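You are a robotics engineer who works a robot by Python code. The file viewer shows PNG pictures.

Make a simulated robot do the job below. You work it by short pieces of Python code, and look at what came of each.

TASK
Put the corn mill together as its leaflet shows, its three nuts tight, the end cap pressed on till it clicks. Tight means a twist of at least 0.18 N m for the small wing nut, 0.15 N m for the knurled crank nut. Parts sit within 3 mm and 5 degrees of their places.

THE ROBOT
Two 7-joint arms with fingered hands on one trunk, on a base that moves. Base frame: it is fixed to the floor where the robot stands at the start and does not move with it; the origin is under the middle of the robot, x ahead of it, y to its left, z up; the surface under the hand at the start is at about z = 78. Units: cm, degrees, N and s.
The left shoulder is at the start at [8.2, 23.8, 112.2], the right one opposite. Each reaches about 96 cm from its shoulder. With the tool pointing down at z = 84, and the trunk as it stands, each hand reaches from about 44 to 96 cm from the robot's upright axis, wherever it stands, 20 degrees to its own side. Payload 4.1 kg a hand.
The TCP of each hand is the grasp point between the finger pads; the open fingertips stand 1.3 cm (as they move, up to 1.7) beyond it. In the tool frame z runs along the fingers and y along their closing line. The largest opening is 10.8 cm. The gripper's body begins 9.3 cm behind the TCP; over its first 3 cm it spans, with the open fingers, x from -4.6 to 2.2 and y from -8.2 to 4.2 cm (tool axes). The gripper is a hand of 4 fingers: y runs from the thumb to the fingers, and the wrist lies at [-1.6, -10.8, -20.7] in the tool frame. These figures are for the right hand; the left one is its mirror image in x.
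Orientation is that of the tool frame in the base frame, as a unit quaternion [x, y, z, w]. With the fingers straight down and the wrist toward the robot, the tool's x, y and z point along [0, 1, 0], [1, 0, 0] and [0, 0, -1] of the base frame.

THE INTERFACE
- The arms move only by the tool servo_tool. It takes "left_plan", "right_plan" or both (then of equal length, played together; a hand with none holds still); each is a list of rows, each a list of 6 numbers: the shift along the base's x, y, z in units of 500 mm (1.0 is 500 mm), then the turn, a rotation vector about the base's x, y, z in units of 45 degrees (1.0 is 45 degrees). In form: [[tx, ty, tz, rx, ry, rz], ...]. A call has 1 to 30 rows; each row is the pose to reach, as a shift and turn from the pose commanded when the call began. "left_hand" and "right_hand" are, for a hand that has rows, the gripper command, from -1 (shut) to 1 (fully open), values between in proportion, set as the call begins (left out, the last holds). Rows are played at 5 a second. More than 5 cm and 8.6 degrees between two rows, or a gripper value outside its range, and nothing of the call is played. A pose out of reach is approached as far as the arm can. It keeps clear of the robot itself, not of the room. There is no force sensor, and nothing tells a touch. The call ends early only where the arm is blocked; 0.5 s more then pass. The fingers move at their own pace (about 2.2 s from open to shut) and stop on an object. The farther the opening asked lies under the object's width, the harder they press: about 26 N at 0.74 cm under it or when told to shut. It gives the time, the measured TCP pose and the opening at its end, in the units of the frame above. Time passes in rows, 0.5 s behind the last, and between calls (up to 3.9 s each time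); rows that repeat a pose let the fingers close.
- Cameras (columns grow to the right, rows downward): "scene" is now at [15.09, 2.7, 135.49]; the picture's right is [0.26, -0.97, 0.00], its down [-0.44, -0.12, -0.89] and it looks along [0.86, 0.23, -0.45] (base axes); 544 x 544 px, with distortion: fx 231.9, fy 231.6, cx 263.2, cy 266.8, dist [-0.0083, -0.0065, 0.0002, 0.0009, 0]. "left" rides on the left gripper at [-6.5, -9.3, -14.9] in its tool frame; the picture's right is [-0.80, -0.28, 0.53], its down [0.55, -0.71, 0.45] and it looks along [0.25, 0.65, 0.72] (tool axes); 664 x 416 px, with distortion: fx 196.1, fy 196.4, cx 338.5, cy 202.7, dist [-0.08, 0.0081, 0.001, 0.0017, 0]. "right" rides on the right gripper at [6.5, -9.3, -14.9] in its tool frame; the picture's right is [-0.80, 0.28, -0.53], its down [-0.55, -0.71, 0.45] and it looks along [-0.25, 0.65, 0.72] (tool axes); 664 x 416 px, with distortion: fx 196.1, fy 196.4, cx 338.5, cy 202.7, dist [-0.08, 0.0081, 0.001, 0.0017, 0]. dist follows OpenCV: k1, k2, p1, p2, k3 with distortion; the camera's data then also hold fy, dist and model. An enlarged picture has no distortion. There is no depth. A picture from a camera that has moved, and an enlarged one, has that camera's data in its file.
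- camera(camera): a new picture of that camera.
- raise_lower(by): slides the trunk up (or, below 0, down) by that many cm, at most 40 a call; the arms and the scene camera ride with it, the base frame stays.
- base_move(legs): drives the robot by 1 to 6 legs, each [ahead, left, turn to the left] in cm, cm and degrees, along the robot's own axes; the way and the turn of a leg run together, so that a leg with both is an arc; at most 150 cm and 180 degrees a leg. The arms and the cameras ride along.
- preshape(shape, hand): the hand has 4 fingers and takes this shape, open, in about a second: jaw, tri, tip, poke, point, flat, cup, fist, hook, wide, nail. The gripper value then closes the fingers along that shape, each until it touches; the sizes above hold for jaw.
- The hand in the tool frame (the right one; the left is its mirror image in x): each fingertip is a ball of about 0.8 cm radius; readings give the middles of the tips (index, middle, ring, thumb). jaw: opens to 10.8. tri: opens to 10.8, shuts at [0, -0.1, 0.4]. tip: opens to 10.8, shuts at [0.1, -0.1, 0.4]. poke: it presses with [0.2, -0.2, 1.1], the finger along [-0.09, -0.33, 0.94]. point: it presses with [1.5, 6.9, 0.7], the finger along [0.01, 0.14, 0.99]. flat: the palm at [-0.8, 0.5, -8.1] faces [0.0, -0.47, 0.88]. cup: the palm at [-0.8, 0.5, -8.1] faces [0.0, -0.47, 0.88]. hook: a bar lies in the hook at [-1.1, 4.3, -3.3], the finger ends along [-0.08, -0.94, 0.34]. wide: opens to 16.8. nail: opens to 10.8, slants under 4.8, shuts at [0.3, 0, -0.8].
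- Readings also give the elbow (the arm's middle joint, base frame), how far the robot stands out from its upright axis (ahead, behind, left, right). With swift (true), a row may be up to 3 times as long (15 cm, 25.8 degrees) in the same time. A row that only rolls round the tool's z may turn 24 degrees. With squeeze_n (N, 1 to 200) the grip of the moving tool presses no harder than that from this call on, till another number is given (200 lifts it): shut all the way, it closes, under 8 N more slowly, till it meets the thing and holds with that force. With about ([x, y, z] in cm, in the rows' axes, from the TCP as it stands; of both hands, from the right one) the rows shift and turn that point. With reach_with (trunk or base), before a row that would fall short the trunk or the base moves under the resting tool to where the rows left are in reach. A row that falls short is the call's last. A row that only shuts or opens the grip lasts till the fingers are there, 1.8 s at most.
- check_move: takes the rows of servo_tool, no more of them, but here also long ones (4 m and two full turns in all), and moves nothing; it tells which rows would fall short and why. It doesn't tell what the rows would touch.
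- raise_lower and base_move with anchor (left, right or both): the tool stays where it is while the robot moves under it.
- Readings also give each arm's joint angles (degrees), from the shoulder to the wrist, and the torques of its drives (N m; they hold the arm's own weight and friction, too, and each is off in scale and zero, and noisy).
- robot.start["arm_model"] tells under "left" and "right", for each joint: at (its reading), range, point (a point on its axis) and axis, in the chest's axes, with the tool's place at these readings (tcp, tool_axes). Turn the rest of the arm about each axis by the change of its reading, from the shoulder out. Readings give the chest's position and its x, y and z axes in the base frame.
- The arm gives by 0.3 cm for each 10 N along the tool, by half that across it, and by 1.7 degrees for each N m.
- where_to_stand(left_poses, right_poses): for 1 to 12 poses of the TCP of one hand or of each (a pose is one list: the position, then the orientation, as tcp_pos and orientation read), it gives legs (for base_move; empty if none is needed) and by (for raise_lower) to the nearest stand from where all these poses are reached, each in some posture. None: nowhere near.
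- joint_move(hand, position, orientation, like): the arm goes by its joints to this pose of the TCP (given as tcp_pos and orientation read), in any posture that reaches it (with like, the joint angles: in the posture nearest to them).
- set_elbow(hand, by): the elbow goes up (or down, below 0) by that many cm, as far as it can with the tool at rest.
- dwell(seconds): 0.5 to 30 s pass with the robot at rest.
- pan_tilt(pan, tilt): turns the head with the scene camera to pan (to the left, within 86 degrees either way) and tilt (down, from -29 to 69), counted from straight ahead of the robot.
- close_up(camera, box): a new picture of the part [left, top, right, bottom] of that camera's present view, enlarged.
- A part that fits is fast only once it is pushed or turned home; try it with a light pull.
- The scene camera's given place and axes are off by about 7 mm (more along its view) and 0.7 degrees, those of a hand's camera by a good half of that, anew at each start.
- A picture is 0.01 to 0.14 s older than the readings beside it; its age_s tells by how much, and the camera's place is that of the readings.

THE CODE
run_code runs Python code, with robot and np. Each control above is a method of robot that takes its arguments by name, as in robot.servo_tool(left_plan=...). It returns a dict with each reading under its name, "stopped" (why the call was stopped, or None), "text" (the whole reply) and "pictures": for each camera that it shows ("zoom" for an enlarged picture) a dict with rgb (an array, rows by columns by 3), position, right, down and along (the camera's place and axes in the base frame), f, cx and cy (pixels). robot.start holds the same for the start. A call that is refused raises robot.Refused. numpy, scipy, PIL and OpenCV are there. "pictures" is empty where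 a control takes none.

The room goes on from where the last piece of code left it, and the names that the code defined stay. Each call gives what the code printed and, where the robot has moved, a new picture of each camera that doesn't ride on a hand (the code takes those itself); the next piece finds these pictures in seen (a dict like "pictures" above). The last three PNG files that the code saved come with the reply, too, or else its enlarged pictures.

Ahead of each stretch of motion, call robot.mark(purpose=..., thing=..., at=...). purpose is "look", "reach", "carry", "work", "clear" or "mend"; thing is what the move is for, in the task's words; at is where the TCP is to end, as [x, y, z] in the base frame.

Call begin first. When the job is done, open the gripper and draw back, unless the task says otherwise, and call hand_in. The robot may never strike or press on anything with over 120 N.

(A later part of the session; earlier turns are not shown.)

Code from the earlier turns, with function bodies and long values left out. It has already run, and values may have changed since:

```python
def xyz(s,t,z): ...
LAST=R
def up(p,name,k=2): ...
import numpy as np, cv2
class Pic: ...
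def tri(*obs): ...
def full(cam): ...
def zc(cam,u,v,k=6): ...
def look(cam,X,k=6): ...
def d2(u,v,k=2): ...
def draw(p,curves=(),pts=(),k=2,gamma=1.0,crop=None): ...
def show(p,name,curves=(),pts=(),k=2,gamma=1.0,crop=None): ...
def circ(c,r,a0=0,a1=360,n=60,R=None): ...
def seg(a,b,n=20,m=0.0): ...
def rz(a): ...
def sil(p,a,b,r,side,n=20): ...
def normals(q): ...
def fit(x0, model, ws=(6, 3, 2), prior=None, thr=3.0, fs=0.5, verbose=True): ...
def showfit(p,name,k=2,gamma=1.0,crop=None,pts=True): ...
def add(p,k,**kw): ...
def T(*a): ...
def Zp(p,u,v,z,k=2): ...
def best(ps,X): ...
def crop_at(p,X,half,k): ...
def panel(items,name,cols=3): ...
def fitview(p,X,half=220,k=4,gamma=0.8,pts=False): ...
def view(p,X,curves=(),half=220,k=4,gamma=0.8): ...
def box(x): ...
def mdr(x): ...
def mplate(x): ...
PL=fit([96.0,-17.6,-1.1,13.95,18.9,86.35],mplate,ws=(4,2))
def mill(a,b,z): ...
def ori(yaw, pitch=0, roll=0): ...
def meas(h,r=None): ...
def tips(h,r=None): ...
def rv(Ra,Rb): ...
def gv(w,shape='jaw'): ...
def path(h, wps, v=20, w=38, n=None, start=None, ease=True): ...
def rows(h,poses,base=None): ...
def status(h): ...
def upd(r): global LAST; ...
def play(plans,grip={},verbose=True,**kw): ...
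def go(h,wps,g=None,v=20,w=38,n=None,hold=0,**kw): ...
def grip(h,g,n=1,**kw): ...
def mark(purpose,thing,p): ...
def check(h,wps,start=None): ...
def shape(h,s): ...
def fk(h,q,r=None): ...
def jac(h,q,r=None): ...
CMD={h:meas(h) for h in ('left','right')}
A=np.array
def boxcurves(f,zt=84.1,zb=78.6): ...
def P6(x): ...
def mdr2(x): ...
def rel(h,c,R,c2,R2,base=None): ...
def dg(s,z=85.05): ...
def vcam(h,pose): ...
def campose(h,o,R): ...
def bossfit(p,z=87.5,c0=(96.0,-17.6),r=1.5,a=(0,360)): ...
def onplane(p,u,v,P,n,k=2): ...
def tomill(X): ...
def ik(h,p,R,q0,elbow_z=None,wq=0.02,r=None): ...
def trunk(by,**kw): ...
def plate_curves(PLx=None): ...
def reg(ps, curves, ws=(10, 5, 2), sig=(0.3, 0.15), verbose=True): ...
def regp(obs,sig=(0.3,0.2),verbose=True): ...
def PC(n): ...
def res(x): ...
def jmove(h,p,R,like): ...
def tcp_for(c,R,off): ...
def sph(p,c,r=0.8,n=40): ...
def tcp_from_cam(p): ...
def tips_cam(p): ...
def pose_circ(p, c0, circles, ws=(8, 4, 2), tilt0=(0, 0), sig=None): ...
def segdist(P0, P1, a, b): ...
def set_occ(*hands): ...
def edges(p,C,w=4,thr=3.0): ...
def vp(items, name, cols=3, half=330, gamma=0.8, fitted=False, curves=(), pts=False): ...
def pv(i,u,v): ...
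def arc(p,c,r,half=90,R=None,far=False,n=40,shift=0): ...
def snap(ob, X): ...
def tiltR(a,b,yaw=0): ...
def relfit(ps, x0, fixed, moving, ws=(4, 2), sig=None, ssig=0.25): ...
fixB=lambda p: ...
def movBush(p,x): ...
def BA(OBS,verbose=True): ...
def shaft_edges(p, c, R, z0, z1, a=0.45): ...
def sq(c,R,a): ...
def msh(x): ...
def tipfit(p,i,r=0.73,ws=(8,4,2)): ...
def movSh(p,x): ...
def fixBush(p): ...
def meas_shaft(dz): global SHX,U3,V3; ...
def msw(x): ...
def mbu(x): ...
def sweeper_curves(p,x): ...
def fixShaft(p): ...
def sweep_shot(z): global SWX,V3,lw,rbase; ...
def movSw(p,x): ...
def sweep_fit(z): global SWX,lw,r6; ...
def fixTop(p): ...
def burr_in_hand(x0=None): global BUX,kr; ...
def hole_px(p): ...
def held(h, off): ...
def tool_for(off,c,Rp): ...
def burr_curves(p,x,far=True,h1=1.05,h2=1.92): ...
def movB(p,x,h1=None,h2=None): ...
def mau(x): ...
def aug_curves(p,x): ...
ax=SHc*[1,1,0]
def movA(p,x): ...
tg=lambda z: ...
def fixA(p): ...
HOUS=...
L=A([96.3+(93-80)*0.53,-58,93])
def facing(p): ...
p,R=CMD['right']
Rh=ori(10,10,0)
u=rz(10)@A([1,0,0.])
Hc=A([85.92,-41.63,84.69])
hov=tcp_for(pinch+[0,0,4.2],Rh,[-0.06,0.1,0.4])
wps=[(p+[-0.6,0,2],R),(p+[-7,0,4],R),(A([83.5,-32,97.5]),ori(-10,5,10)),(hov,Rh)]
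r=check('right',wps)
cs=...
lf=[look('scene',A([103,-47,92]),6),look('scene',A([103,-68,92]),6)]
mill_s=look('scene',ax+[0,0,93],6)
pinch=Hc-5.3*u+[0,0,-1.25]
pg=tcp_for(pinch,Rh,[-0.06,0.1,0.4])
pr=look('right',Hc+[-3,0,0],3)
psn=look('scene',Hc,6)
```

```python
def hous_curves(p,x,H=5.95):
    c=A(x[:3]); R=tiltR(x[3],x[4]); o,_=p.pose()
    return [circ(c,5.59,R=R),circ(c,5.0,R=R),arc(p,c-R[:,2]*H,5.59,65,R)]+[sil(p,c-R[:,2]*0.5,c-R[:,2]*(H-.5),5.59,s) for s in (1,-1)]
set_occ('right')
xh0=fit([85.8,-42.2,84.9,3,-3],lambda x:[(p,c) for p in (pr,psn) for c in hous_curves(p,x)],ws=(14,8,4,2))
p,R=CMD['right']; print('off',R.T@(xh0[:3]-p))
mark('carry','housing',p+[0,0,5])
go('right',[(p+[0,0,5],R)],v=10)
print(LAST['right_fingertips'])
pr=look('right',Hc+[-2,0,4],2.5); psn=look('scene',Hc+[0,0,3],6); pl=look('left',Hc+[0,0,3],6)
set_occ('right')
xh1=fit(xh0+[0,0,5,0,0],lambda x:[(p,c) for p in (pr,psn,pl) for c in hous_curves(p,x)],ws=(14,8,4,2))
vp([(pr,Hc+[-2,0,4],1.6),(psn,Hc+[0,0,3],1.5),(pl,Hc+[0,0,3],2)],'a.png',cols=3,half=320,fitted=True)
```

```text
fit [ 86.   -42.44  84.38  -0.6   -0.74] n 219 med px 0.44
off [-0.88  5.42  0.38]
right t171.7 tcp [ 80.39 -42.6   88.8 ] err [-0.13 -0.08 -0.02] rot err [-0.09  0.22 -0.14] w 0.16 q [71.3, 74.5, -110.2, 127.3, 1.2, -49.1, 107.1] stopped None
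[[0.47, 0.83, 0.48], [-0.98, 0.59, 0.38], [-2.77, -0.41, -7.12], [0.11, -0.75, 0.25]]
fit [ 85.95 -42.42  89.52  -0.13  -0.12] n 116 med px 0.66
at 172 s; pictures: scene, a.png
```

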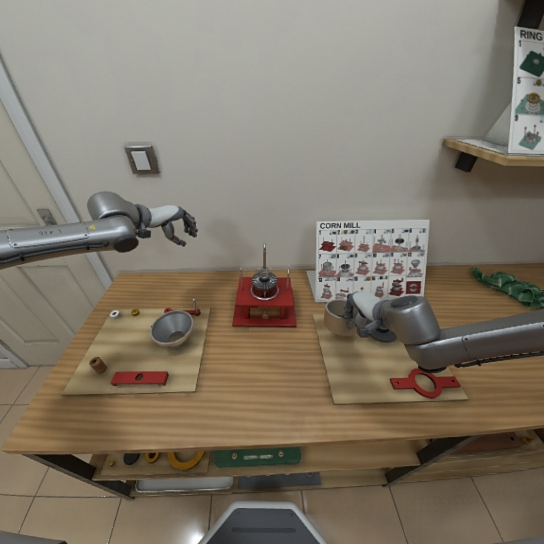

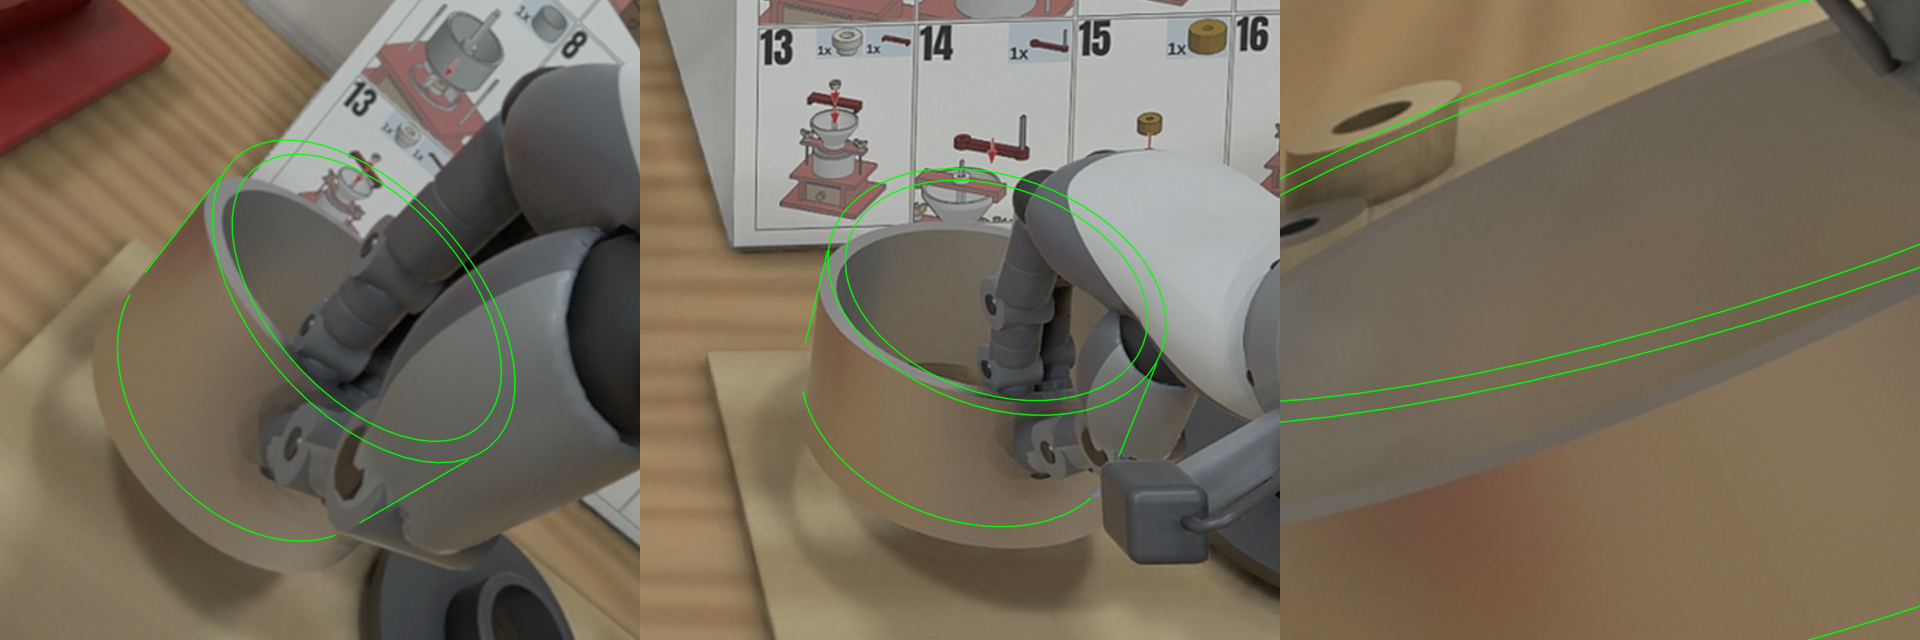

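```python
pl=look('left',Hc+[0,0,2],4)
xh1=fit([86.0,-42.4,88.2,-2,16],lambda x:[(p,c) for p in (pr,psn,pl) for c in hous_curves(p,x)],ws=(16,10,5,2))
vp([(pr,Hc+[-2,0,4],1.6),(psn,Hc+[0,0,3],1.5),(pl,Hc+[0,0,2],1.3)],'a.png',cols=3,half=320,fitted=True)
show(pl,'b.png',k=2,gamma=0.7)
```

```text
fit [ 86.16 -42.42  88.28  -0.98  14.96] n 328 med px 0.37
at 172 s; pictures: a.png, b.png
```

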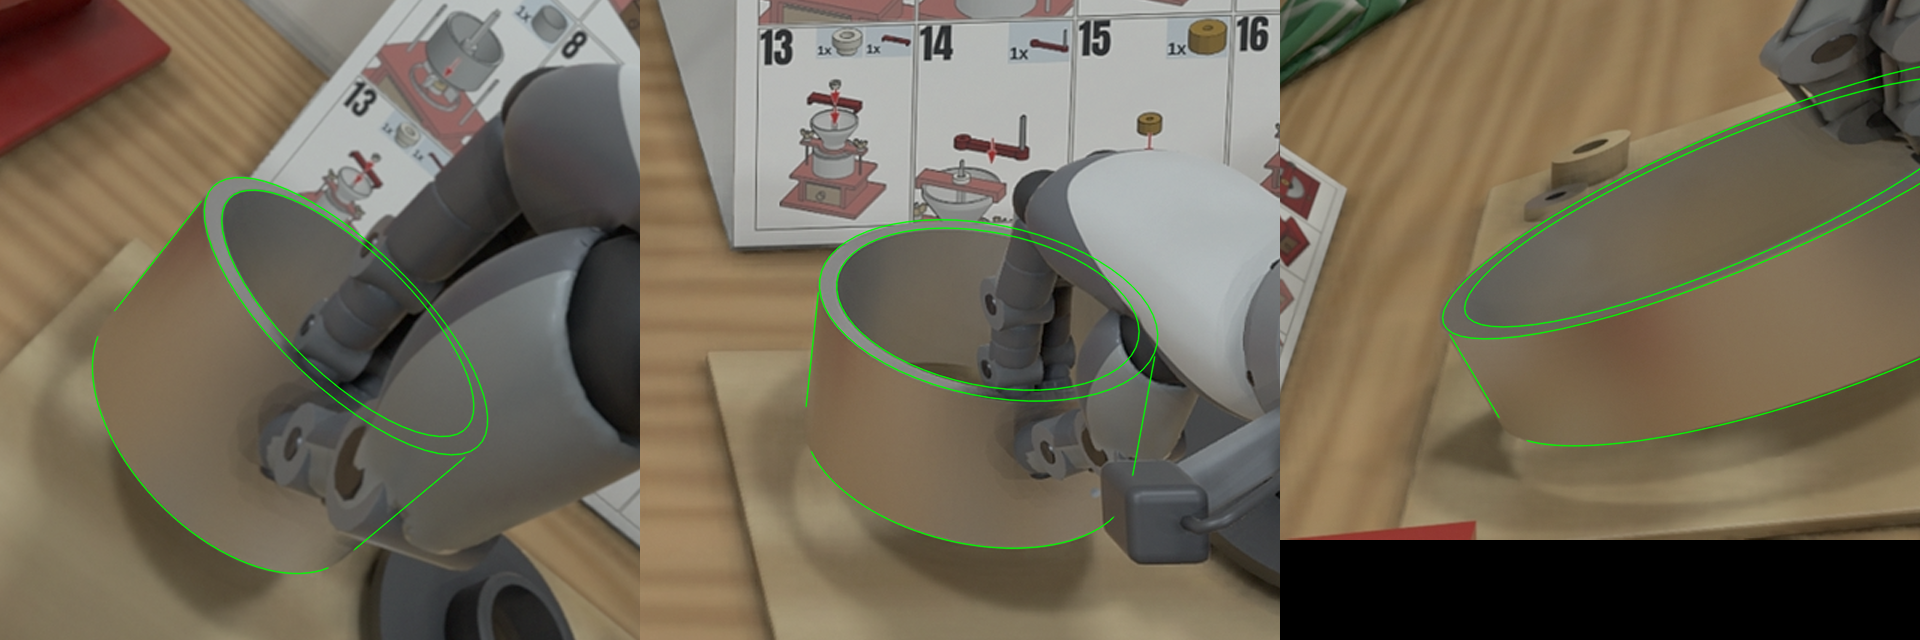

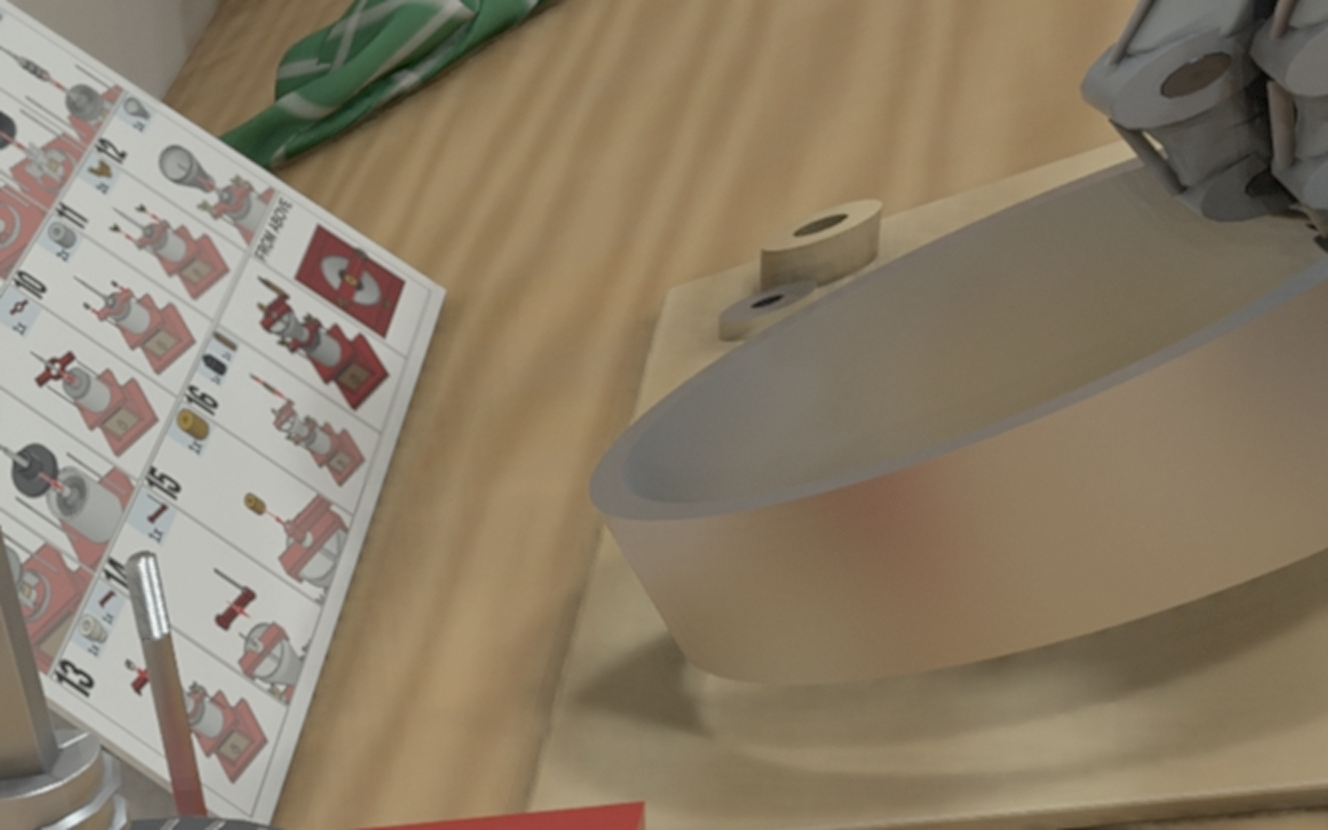

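```python
def offs(h,c,Rp):
    p,R=meas(h); return (R.T@(A(c)-p),R.T@Rp)
offH=offs('right',xh1[:3],tiltR(xh1[3],xh1[4]))
print('tips below rim',(tips('right')-xh1[:3])@tiltR(xh1[3],xh1[4]))
w1=tool_for(offH,[86,-40,97],rz(8))
w2=tool_for(offH,[88,-30,111],rz(22)); w3=tool_for(offH,ax+[0,0,113.5],rz(30)); w4=tool_for(offH,ax+[0,0,93.5],rz(30))
print(w3[0],w4[0],rv(w4[1],ori(0,0,0)))
r=check('right',[w1,w2,w3,w4])
mark('carry','housing',w1[0])
go('right',[w1],v=10,w=20)
print(LAST['right_fingertips'])
c,Rp=held('right',offH)
pr=look('right',c+[-2,0,-1],2.5); psn=look('scene',c+[0,0,-2],6); pl=look('left',c+[0,0,-2],3)
set_occ('right')
xh2=fit([*c,0,2],lambda x:[(p,c) for p in (pr,psn,pl) for c in hous_curves(p,x)],ws=(14,8,4,2))
vp([(pr,c+[-2,0,-1],1.6),(psn,c+[0,0,-2],1.5),(pl,c+[0,0,-2],1.3)],'a.png',cols=3,half=320,fitted=True)
print('tips below rim',(tips('right')-xh2[:3])@tiltR(xh2[3],xh2[4]))
```

```text
tips below rim [[-4.84  0.45 -1.09]
 [-4.86 -1.02 -1.06]
 [-8.57 -3.28  5.39]
 [-6.29 -0.17 -1.53]]
[ 91.1  -20.7  112.51] [ 91.1  -20.7   92.51] [  7.   -24.24  39.36]
4 rows: every row is in reach
right fingertips at the last pose, as now bent (base frame): [[92.4, 15.3, 92.4], [93.6, 14.4, 92.4], [92.9, 10.1, 98.9], [92.0, 13.7, 92.0]]
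right t173.4 tcp [ 80.44 -41.07  95.99] err [ 0.07 -0.1  -0.02] rot err [ 0.06 -0.08  0.11] w 0.16 q [68.3, 81.0, -105.1, 131.6, -17.9, -46.6, 110.6] stopped None
[[0.33, 0.76, 0.5], [-0.98, 0.59, 0.38], [-2.77, -0.41, -7.12], [0.11, -0.75, 0.25]]
fit [ 85.81 -40.38  96.86  -0.68   0.97] n 331 med px 0.36
tips below rim [[-4.6  -0.09 -1.09]
 [-4.39 -1.4  -1.03]
 [-7.87 -4.24  5.32]
 [-5.93 -0.75 -1.52]]
at 173 s; pictures: scene, a.png
```

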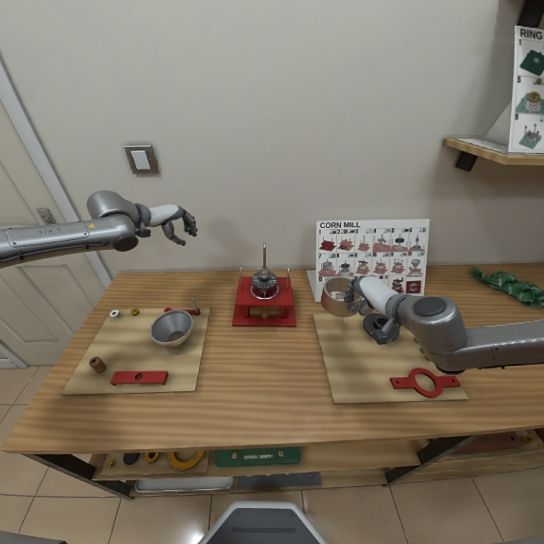

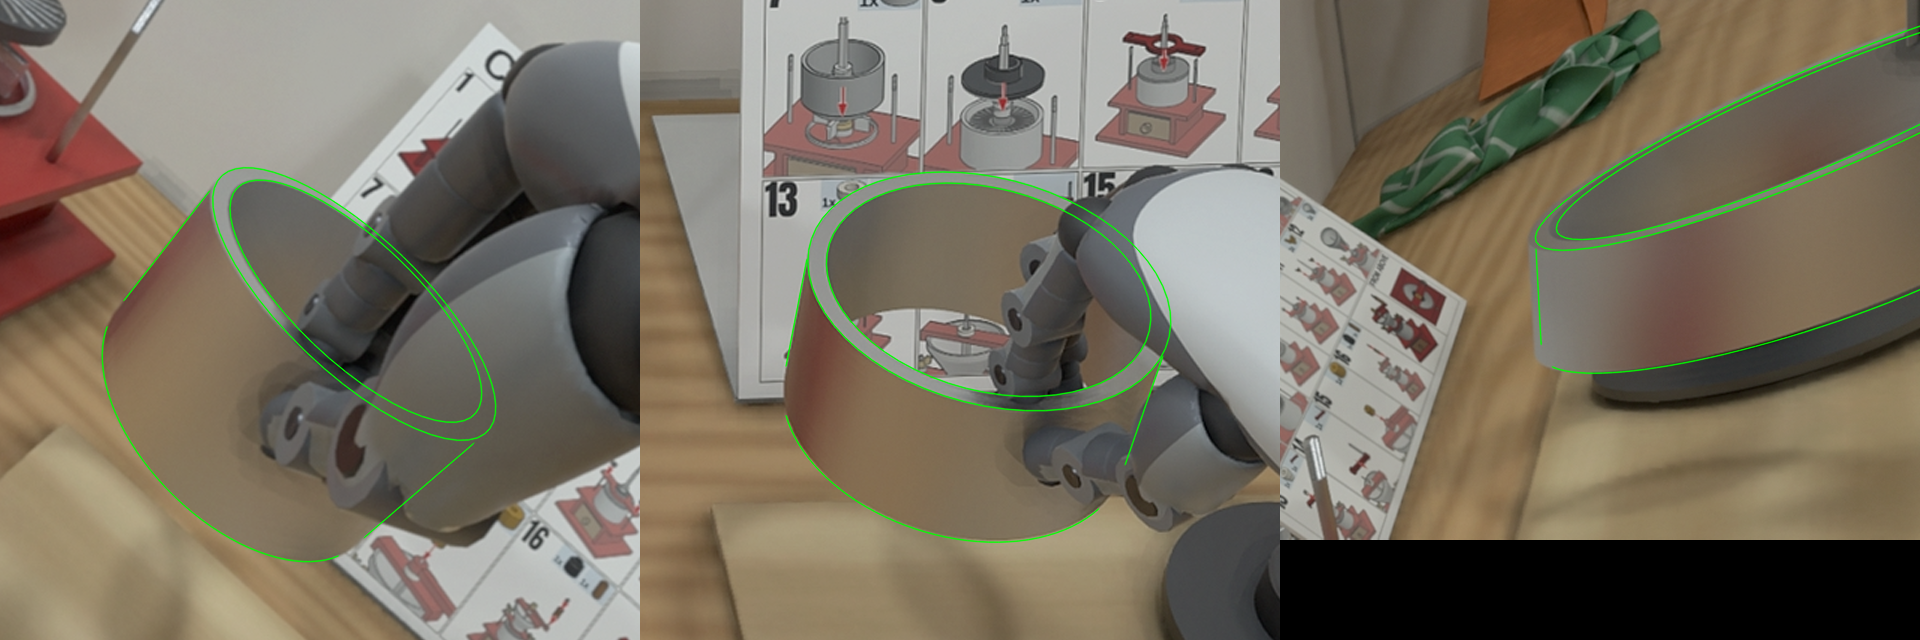

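```python
offH=offs('right',xh2[:3],tiltR(xh2[3],xh2[4]))
w2=tool_for(offH,[88,-31,112],rz(18)); w3=tool_for(offH,ax+[0,0,114],rz(25)); w3b=tool_for(offH,ax+[0,0,110],rz(25)); w4=tool_for(offH,ax+[0,0,98.5],rz(25))
r=check('right',[w2,w3,w4])
pp=path('right',[w2,w3,w3b,w4],v=13,w=25)
for q,R in pp:
    c=q+R@offH[0]; print(c,end=' ')
mark('carry','housing',w4[0])
play({'right':pp})
print(LAST['right_fingertips'])
c,Rp=held('right',offH)
pr=look('right',c+[-1,0,-4],2.2); psn=look('scene',ax+[0,0,92],6); pl=look('left',ax+[0,0,92],2.5)
set_occ('right')
xh3=fit([*c,0,0],lambda x:[(p,c) for p in (pr,psn,pl) for c in hous_curves(p,x)],ws=(12,6,3,2))
vp([(pr,c+[-1,0,-4],1.5),(psn,ax+[0,0,92],1.5),(pl,ax+[0,0,92],1.5)],'a.png',cols=3,half=320,fitted=True,curves=plate_curves())
print('tips below rim',(tips('right')-xh3[:3])@tiltR(xh3[3],xh3[4]))
```

```text
3 rows: every row is in reach
right fingertips at the last pose, as now bent (base frame): [[92.7, 15.5, 97.4], [93.7, 14.6, 97.4], [93.4, 10.3, 103.8], [92.2, 14.0, 97.0]]
[ 85.75 -39.96  98.04] [ 85.81 -39.16 100.49] [ 86.02 -37.94 103.55] [ 86.35 -36.56 106.31] [ 86.77 -35.04 108.65] [ 87.26 -33.41 110.48] [ 87.79 -31.69 111.71] [ 88.54 -29.8  112.35] [ 90.02 -27.16 112.87] [ 91.89 -24.14 113.31] [ 93.76 -21.22 113.66] [ 95.24 -18.93 113.89] [ 95.95 -17.76 114.  ] [ 95.96 -17.7  112.4 ] [ 95.96 -17.7  109.29] [ 95.96 -17.7  106.66] [ 95.96 -17.7  104.03] [ 95.96 -17.7  101.39] [ 95.96 -17.7   99.42] [ 95.96 -17.7   98.5 ] right t178.7 tcp [ 91.31 -20.62  97.45] err [-0.08 -0.05 -0.08] rot err [ 0.03  0.05 -0.22] w 0.06 q [75.0, 54.0, -95.3, 106.9, -2.2, -25.3, 93.4] stopped None
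[[1.1, 0.58, 0.43], [-0.93, 0.7, 0.29], [-2.77, -0.41, -7.12], [0.13, -1.0, 0.17]]
fit [ 95.71 -17.43  98.45  -0.65   5.14] n 158 med px 0.83
tips below rim [[-4.5  -1.89 -1.58]
 [-3.12 -3.35 -1.26]
 [-5.63 -7.54  4.71]
 [-4.92 -3.64 -2.08]]
at 179 s; pictures: scene, a.png
```

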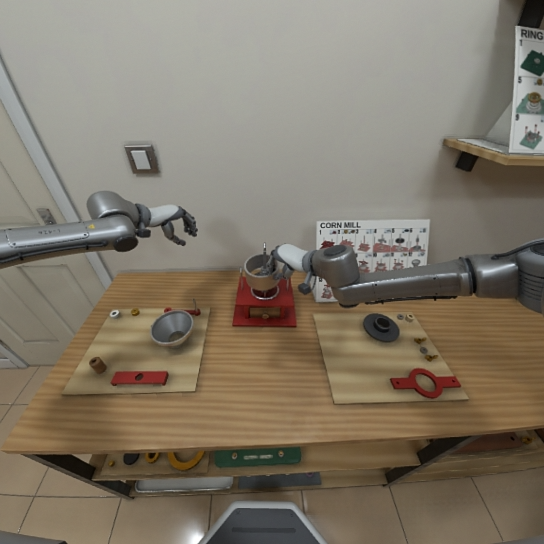

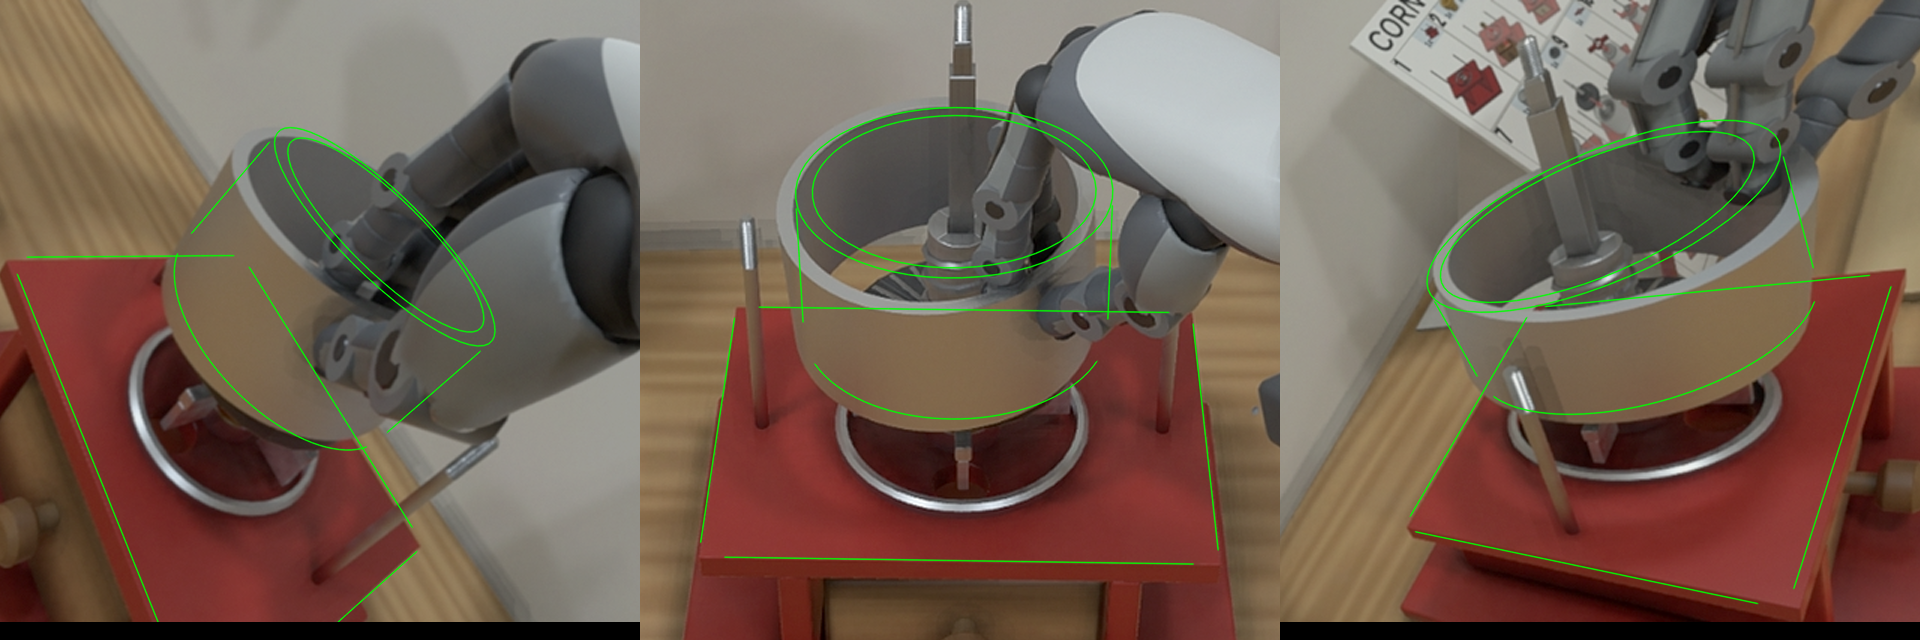

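```python
xh3=fit([95.3,-17.0,98.3,-1,-2],lambda x:[(p,c) for p in (pr,psn,pl) for c in hous_curves(p,x)],ws=(12,6,3,2))
def ring_curves(p): return [arc(p,mill(0,0,86.47),4.92,70)]
def stud_curves(p,sides=(1,-1),z0=87.5,z1=95.8): return [sil(p,mill(0,7.8*b,z0),mill(0,7.8*b,z1),0.3,s) for b in sides for s in (1,-1)]
vp([(pr,c+[-1,0,-4],1.5),(psn,ax+[0,0,92],1.5),(pl,ax+[0,0,92],1.5)],'a.png',cols=3,half=320,fitted=True,curves=plate_curves()+[circ(mill(0,0,86.47),4.92)])
print('tips below rim',(tips('right')-xh3[:3])@tiltR(xh3[3],xh3[4]), PL)
show(pl,'b.png',k=2)
```

```text
fit [ 94.86 -16.77  98.54  -3.69  -4.78] n 389 med px 0.28
tips below rim [[-3.86 -2.48 -1.09]
 [-2.45 -3.95 -1.08]
 [-3.9  -8.47  5.  ]
 [-4.37 -4.21 -1.6 ]] [ 96.03 -17.74  -0.59  13.92  18.96  86.44]
at 179 s; pictures: a.png, b.png
```

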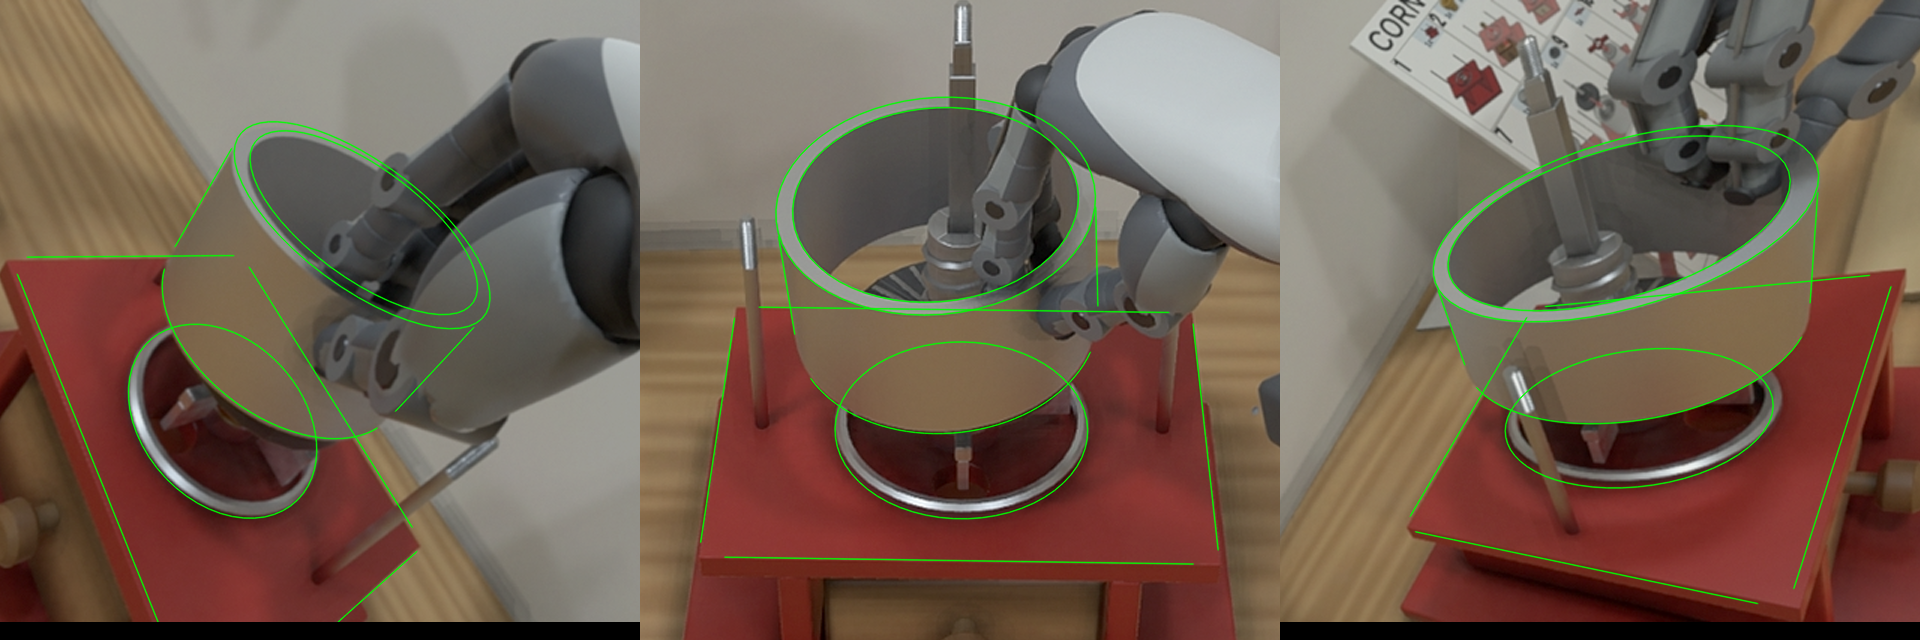

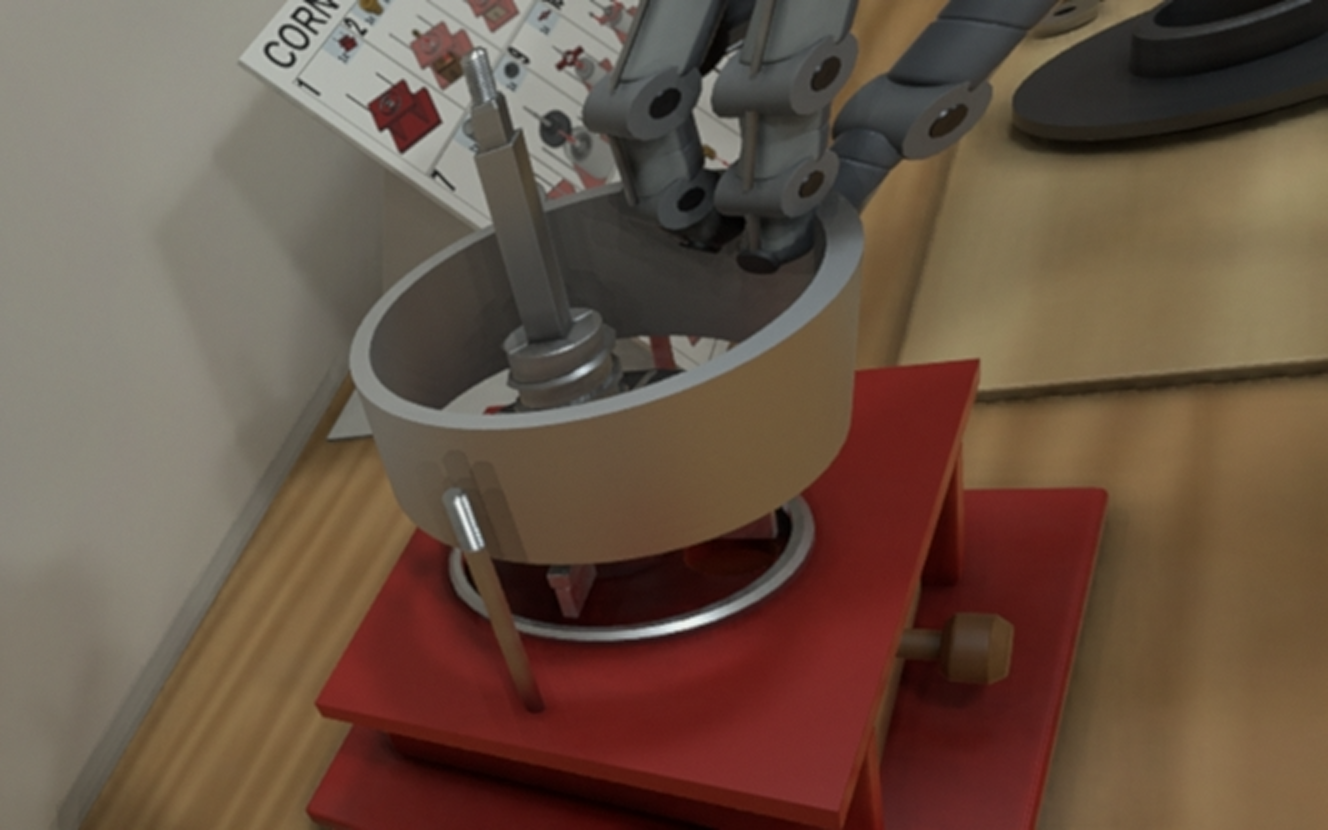

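```python
fx=lambda p: plate_curves()+stud_curves(p,z1=92)
xh3=relfit([pr,psn,pl],xh3,lambda p:plate_curves(),hous_curves,ws=(8,4,2))
c3=A(xh3[:3]); R3=tiltR(xh3[3],xh3[4])
MA=A([96.0,-17.72,0])
w=rel('right',c3,R3,MA+[0,0,97.9],rz(-10))
mark('carry','housing',w[0])
go('right',[w],v=4,w=12)
print(LAST['right_fingertips'])
c=MA+[0,0,97.9]
pr=look('right',c+[-1,0,-4],2.2); psn=look('scene',ax+[0,0,92],6); pl=look('left',ax+[0,0,92],2.5)
set_occ('right')
xh4=fit([*c,0,0],lambda x:[(p,c) for p in (pr,psn,pl) for c in hous_curves(p,x)],ws=(14,8,4,2))
xh4=relfit([pr,psn,pl],xh4,lambda p:plate_curves(),hous_curves,ws=(8,4,2))
vp([(pr,c+[-1,0,-4],1.5),(psn,ax+[0,0,92],1.5),(pl,ax+[0,0,92],1.5)],'a.png',cols=3,half=320,fitted=True)
print('tips below rim',(tips('right')-xh4[:3])@tiltR(xh4[3],xh4[4]))
```

```text
fit [ 95.17 -16.73  98.38  -3.59  -4.97   0.32   0.03  -0.16   0.1   -0.03   0.18   0.09   0.03  -0.02] n 591 med px 0.19
right t180.4 tcp [ 91.44 -20.64  97.18] err [-0.11  0.15  0.03] rot err [-0.33  0.11 -0.04] w 0.1 q [74.8, 53.1, -95.1, 109.2, 1.6, -34.4, 99.9] stopped None
[[1.05, 0.54, 0.49], [-0.78, 0.56, 0.35], [-2.77, -0.41, -7.12], [0.13, -1.0, 0.17]]
fit [ 96.04 -18.23  98.05  -2.76  -0.23] n 380 med px 0.42
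fit [ 96.34 -18.22  97.85  -2.5   -0.27   0.29   0.07  -0.14   0.    -0.     0.02   0.06   0.    -0.  ] n 540 med px 0.23
tips below rim [[-4.9  -1.12 -0.84]
 [-3.94 -2.68 -0.92]
 [-5.91 -7.19  5.12]
 [-5.71 -2.67 -1.32]]
at 180 s; pictures: scene, a.png
```

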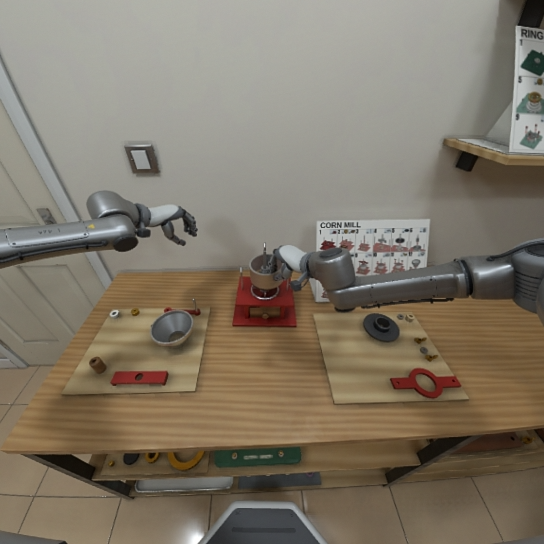

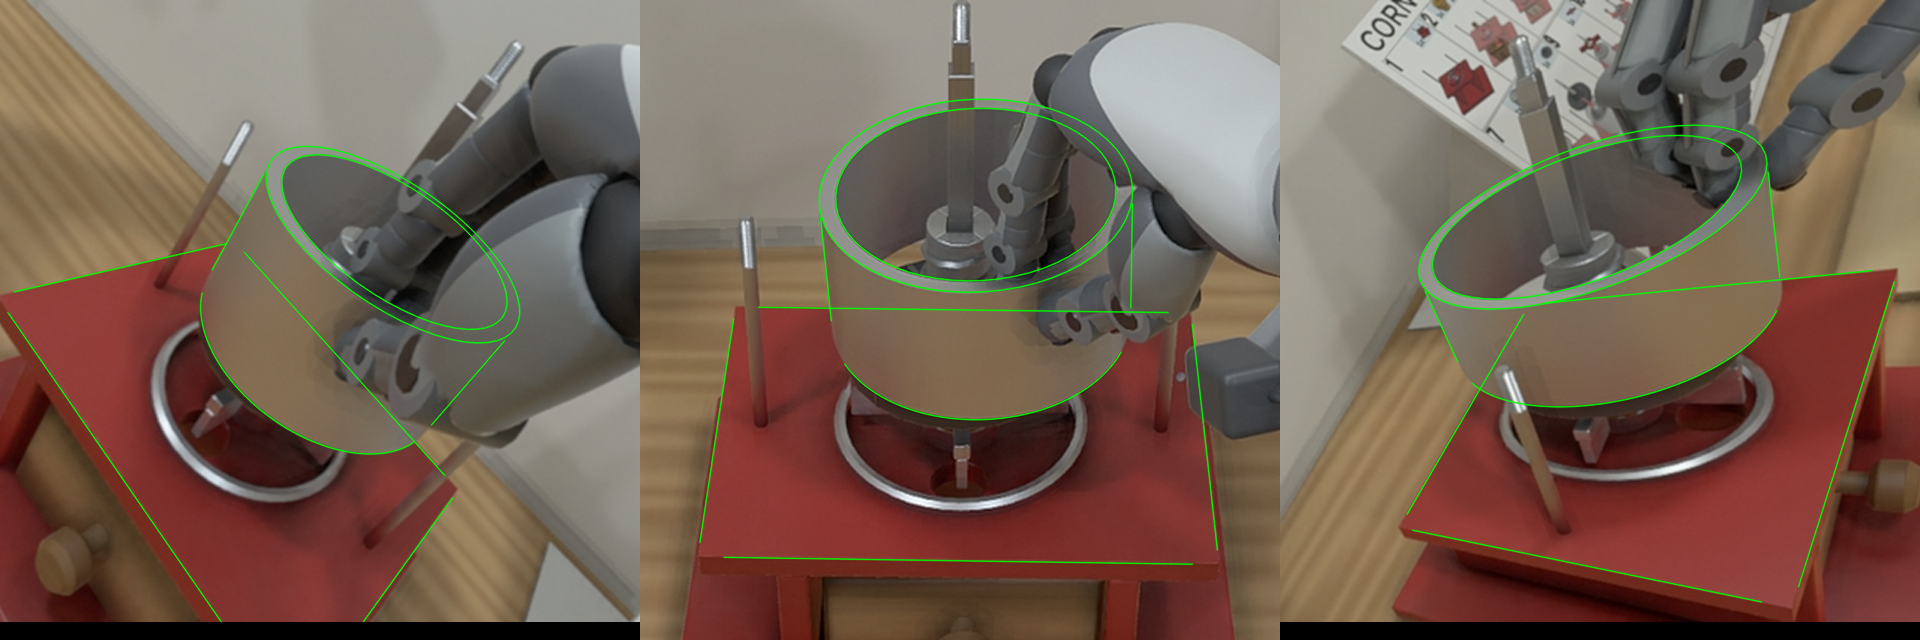

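```python
c4=A(xh4[:3]); R4=tiltR(xh4[3],xh4[4]); MA=A([96.02,-17.73,0])
wa=rel('right',c4,R4,MA+[0,0,97.8],np.eye(3)); wb=rel('right',c4,R4,MA+[0,0,93.9],np.eye(3))
mark('carry','housing',wb[0])
pp=path('right',[wa],n=3)+path('right',[wb],v=3.5,start=wa)
play({'right':pp})
print(LAST['right_fingertips'])
c=MA+[0,0,93.9]
pr=look('right',c+[-1,0,-3],2.2); psn=look('scene',ax+[0,0,91],6); pl=look('left',ax+[0,0,91],2.5)
set_occ('right')
xh5=fit([*c,0,0],lambda x:[(p,c) for p in (pr,psn,pl) for c in hous_curves(p,x)],ws=(14,8,4,2))
xh5=relfit([pr,psn,pl],xh5,lambda p:plate_curves(),hous_curves,ws=(8,4,2))
vp([(pr,c+[-1,0,-3],1.5),(psn,ax+[0,0,91],1.5),(pl,ax+[0,0,91],1.5)],'a.png',cols=3,half=320,fitted=True)
print('tips below rim',(tips('right')-xh5[:3])@tiltR(xh5[3],xh5[4]), 'bottom',xh5[:3]-5.95*tiltR(xh5[3],xh5[4])[:,2])
```

```text
right t182.9 tcp [ 91.26 -20.19  93.17] err [0.03 0.07 0.06] rot err [ 0.06 -0.02  0.05] w 0.04 q [66.6, 50.5, -90.8, 105.5, -4.9, -32.5, 101.1] stopped None
[[1.1, 0.44, 0.41], [-0.8, 0.77, 0.43], [-2.77, -0.41, -7.12], [0.13, -1.0, 0.17]]
fit [ 95.29 -17.23  94.17   0.56  -0.69] n 423 med px 0.31
fit [ 95.57 -17.23  93.98   0.63  -0.73   0.28   0.02  -0.17   0.16  -0.08  -0.01   0.13  -0.    -0.08] n 590 med px 0.26
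tips below rim [[-4.45 -1.72 -0.77]
 [-3.16 -3.15 -0.88]
 [-5.27 -7.74  5.19]
 [-5.14 -3.25 -1.28]] bottom [ 95.65 -17.17  88.03]
at 183 s; pictures: scene, a.png
```

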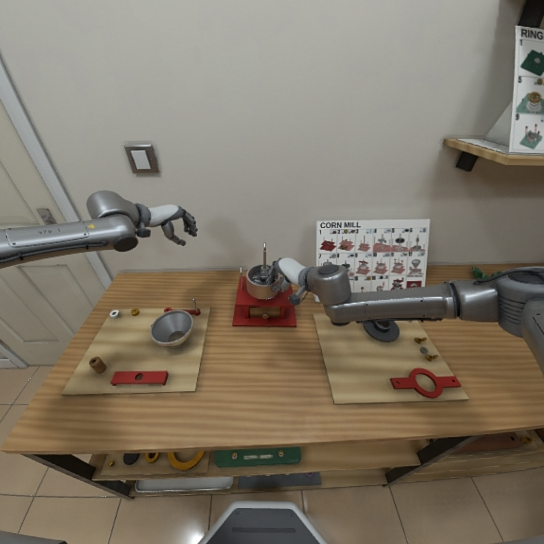

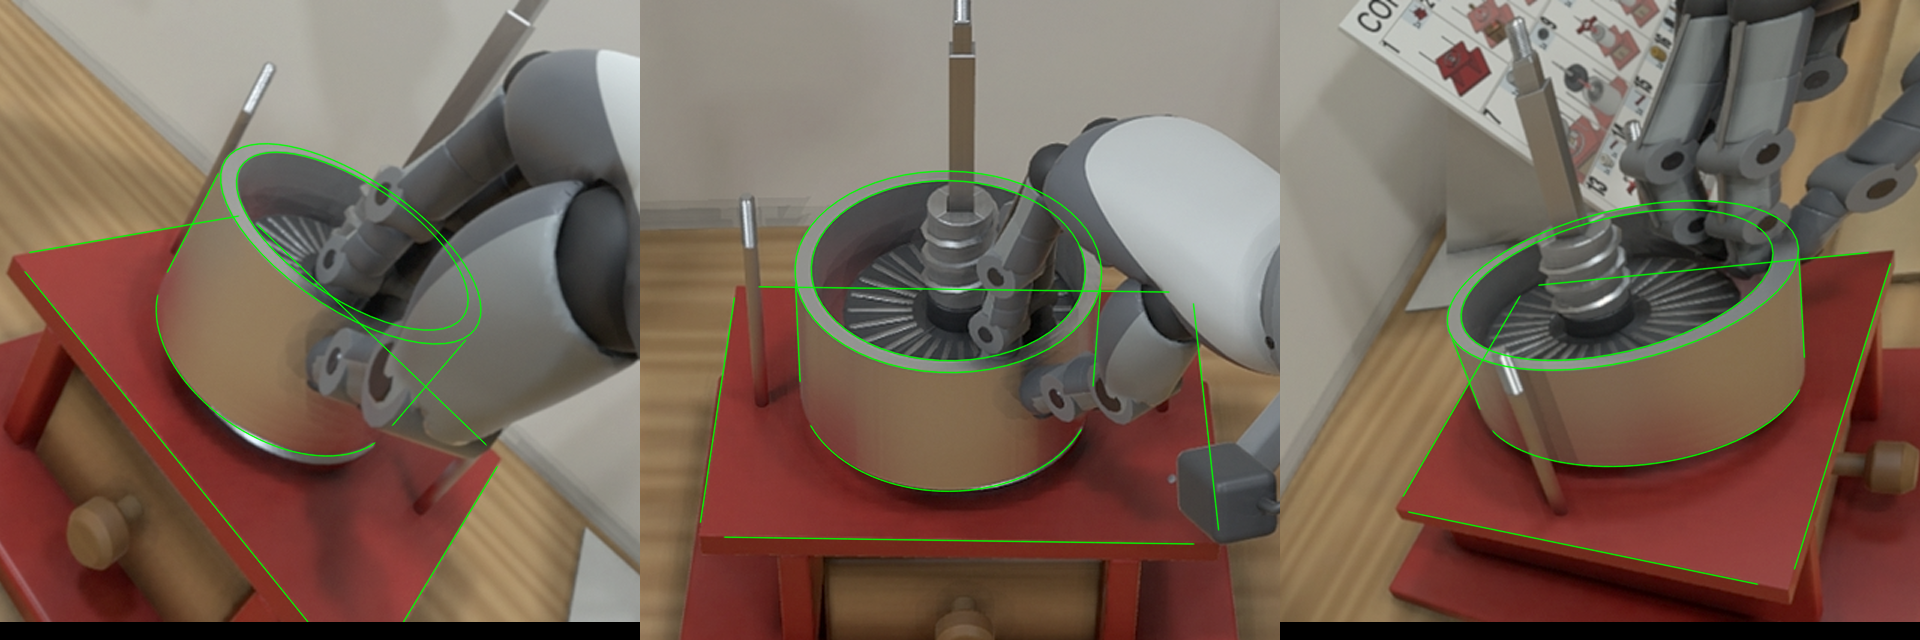

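```python
p,R=CMD['right']
go('right',[(p+[0.3,-0.42,-0.2],R),(p+[0.32,-0.45,-0.9],R)],n=4)
print(LAST['right_fingertips'])
c=MA+[0,0,93.05]
pr=look('right',c+[-1,0,-3],2.2); psn=look('scene',ax+[0,0,91],6); pl=look('left',ax+[0,0,91],2.5)
set_occ('right')
xh6=fit([*c,0,0],lambda x:[(p,c) for p in (pr,psn,pl) for c in hous_curves(p,x)],ws=(14,8,4,2))
xh6=relfit([pr,psn,pl],xh6,lambda p:plate_curves(),hous_curves,ws=(8,4,2))
vp([(pr,c+[-1,0,-3],1.5),(psn,ax+[0,0,91],1.5),(pl,ax+[0,0,91],1.5)],'a.png',cols=3,half=320,fitted=True)
print('tips below rim',(tips('right')-xh6[:3])@tiltR(xh6[3],xh6[4]), 'bottom',xh6[:3]-5.95*tiltR(xh6[3],xh6[4])[:,2])
```

```text
right t184.2 tcp [ 91.41 -20.81  92.22] err [-0.14 -0.09  0.01] rot err [ 0.06 -0.02  0.05] w 0.03 q [65.3, 50.3, -90.1, 104.1, -5.8, -31.3, 100.9] stopped None
[[1.1, 0.44, 0.41], [-0.8, 0.77, 0.43], [-2.77, -0.41, -7.12], [0.13, -1.0, 0.17]]
fit [ 95.64 -17.75  93.32   0.34  -0.62] n 357 med px 0.31
fit [ 95.92 -17.73  93.16   0.5   -0.86   0.28   0.05  -0.13  -0.04   0.09  -0.06   0.02   0.02   0.06] n 580 med px 0.24
tips below rim [[-4.64 -1.84 -0.89]
 [-3.36 -3.28 -1.01]
 [-5.45 -7.88  5.05]
 [-5.33 -3.37 -1.4 ]] bottom [ 96.01 -17.68  87.21]
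at 184 s; pictures: scene, a.png
```

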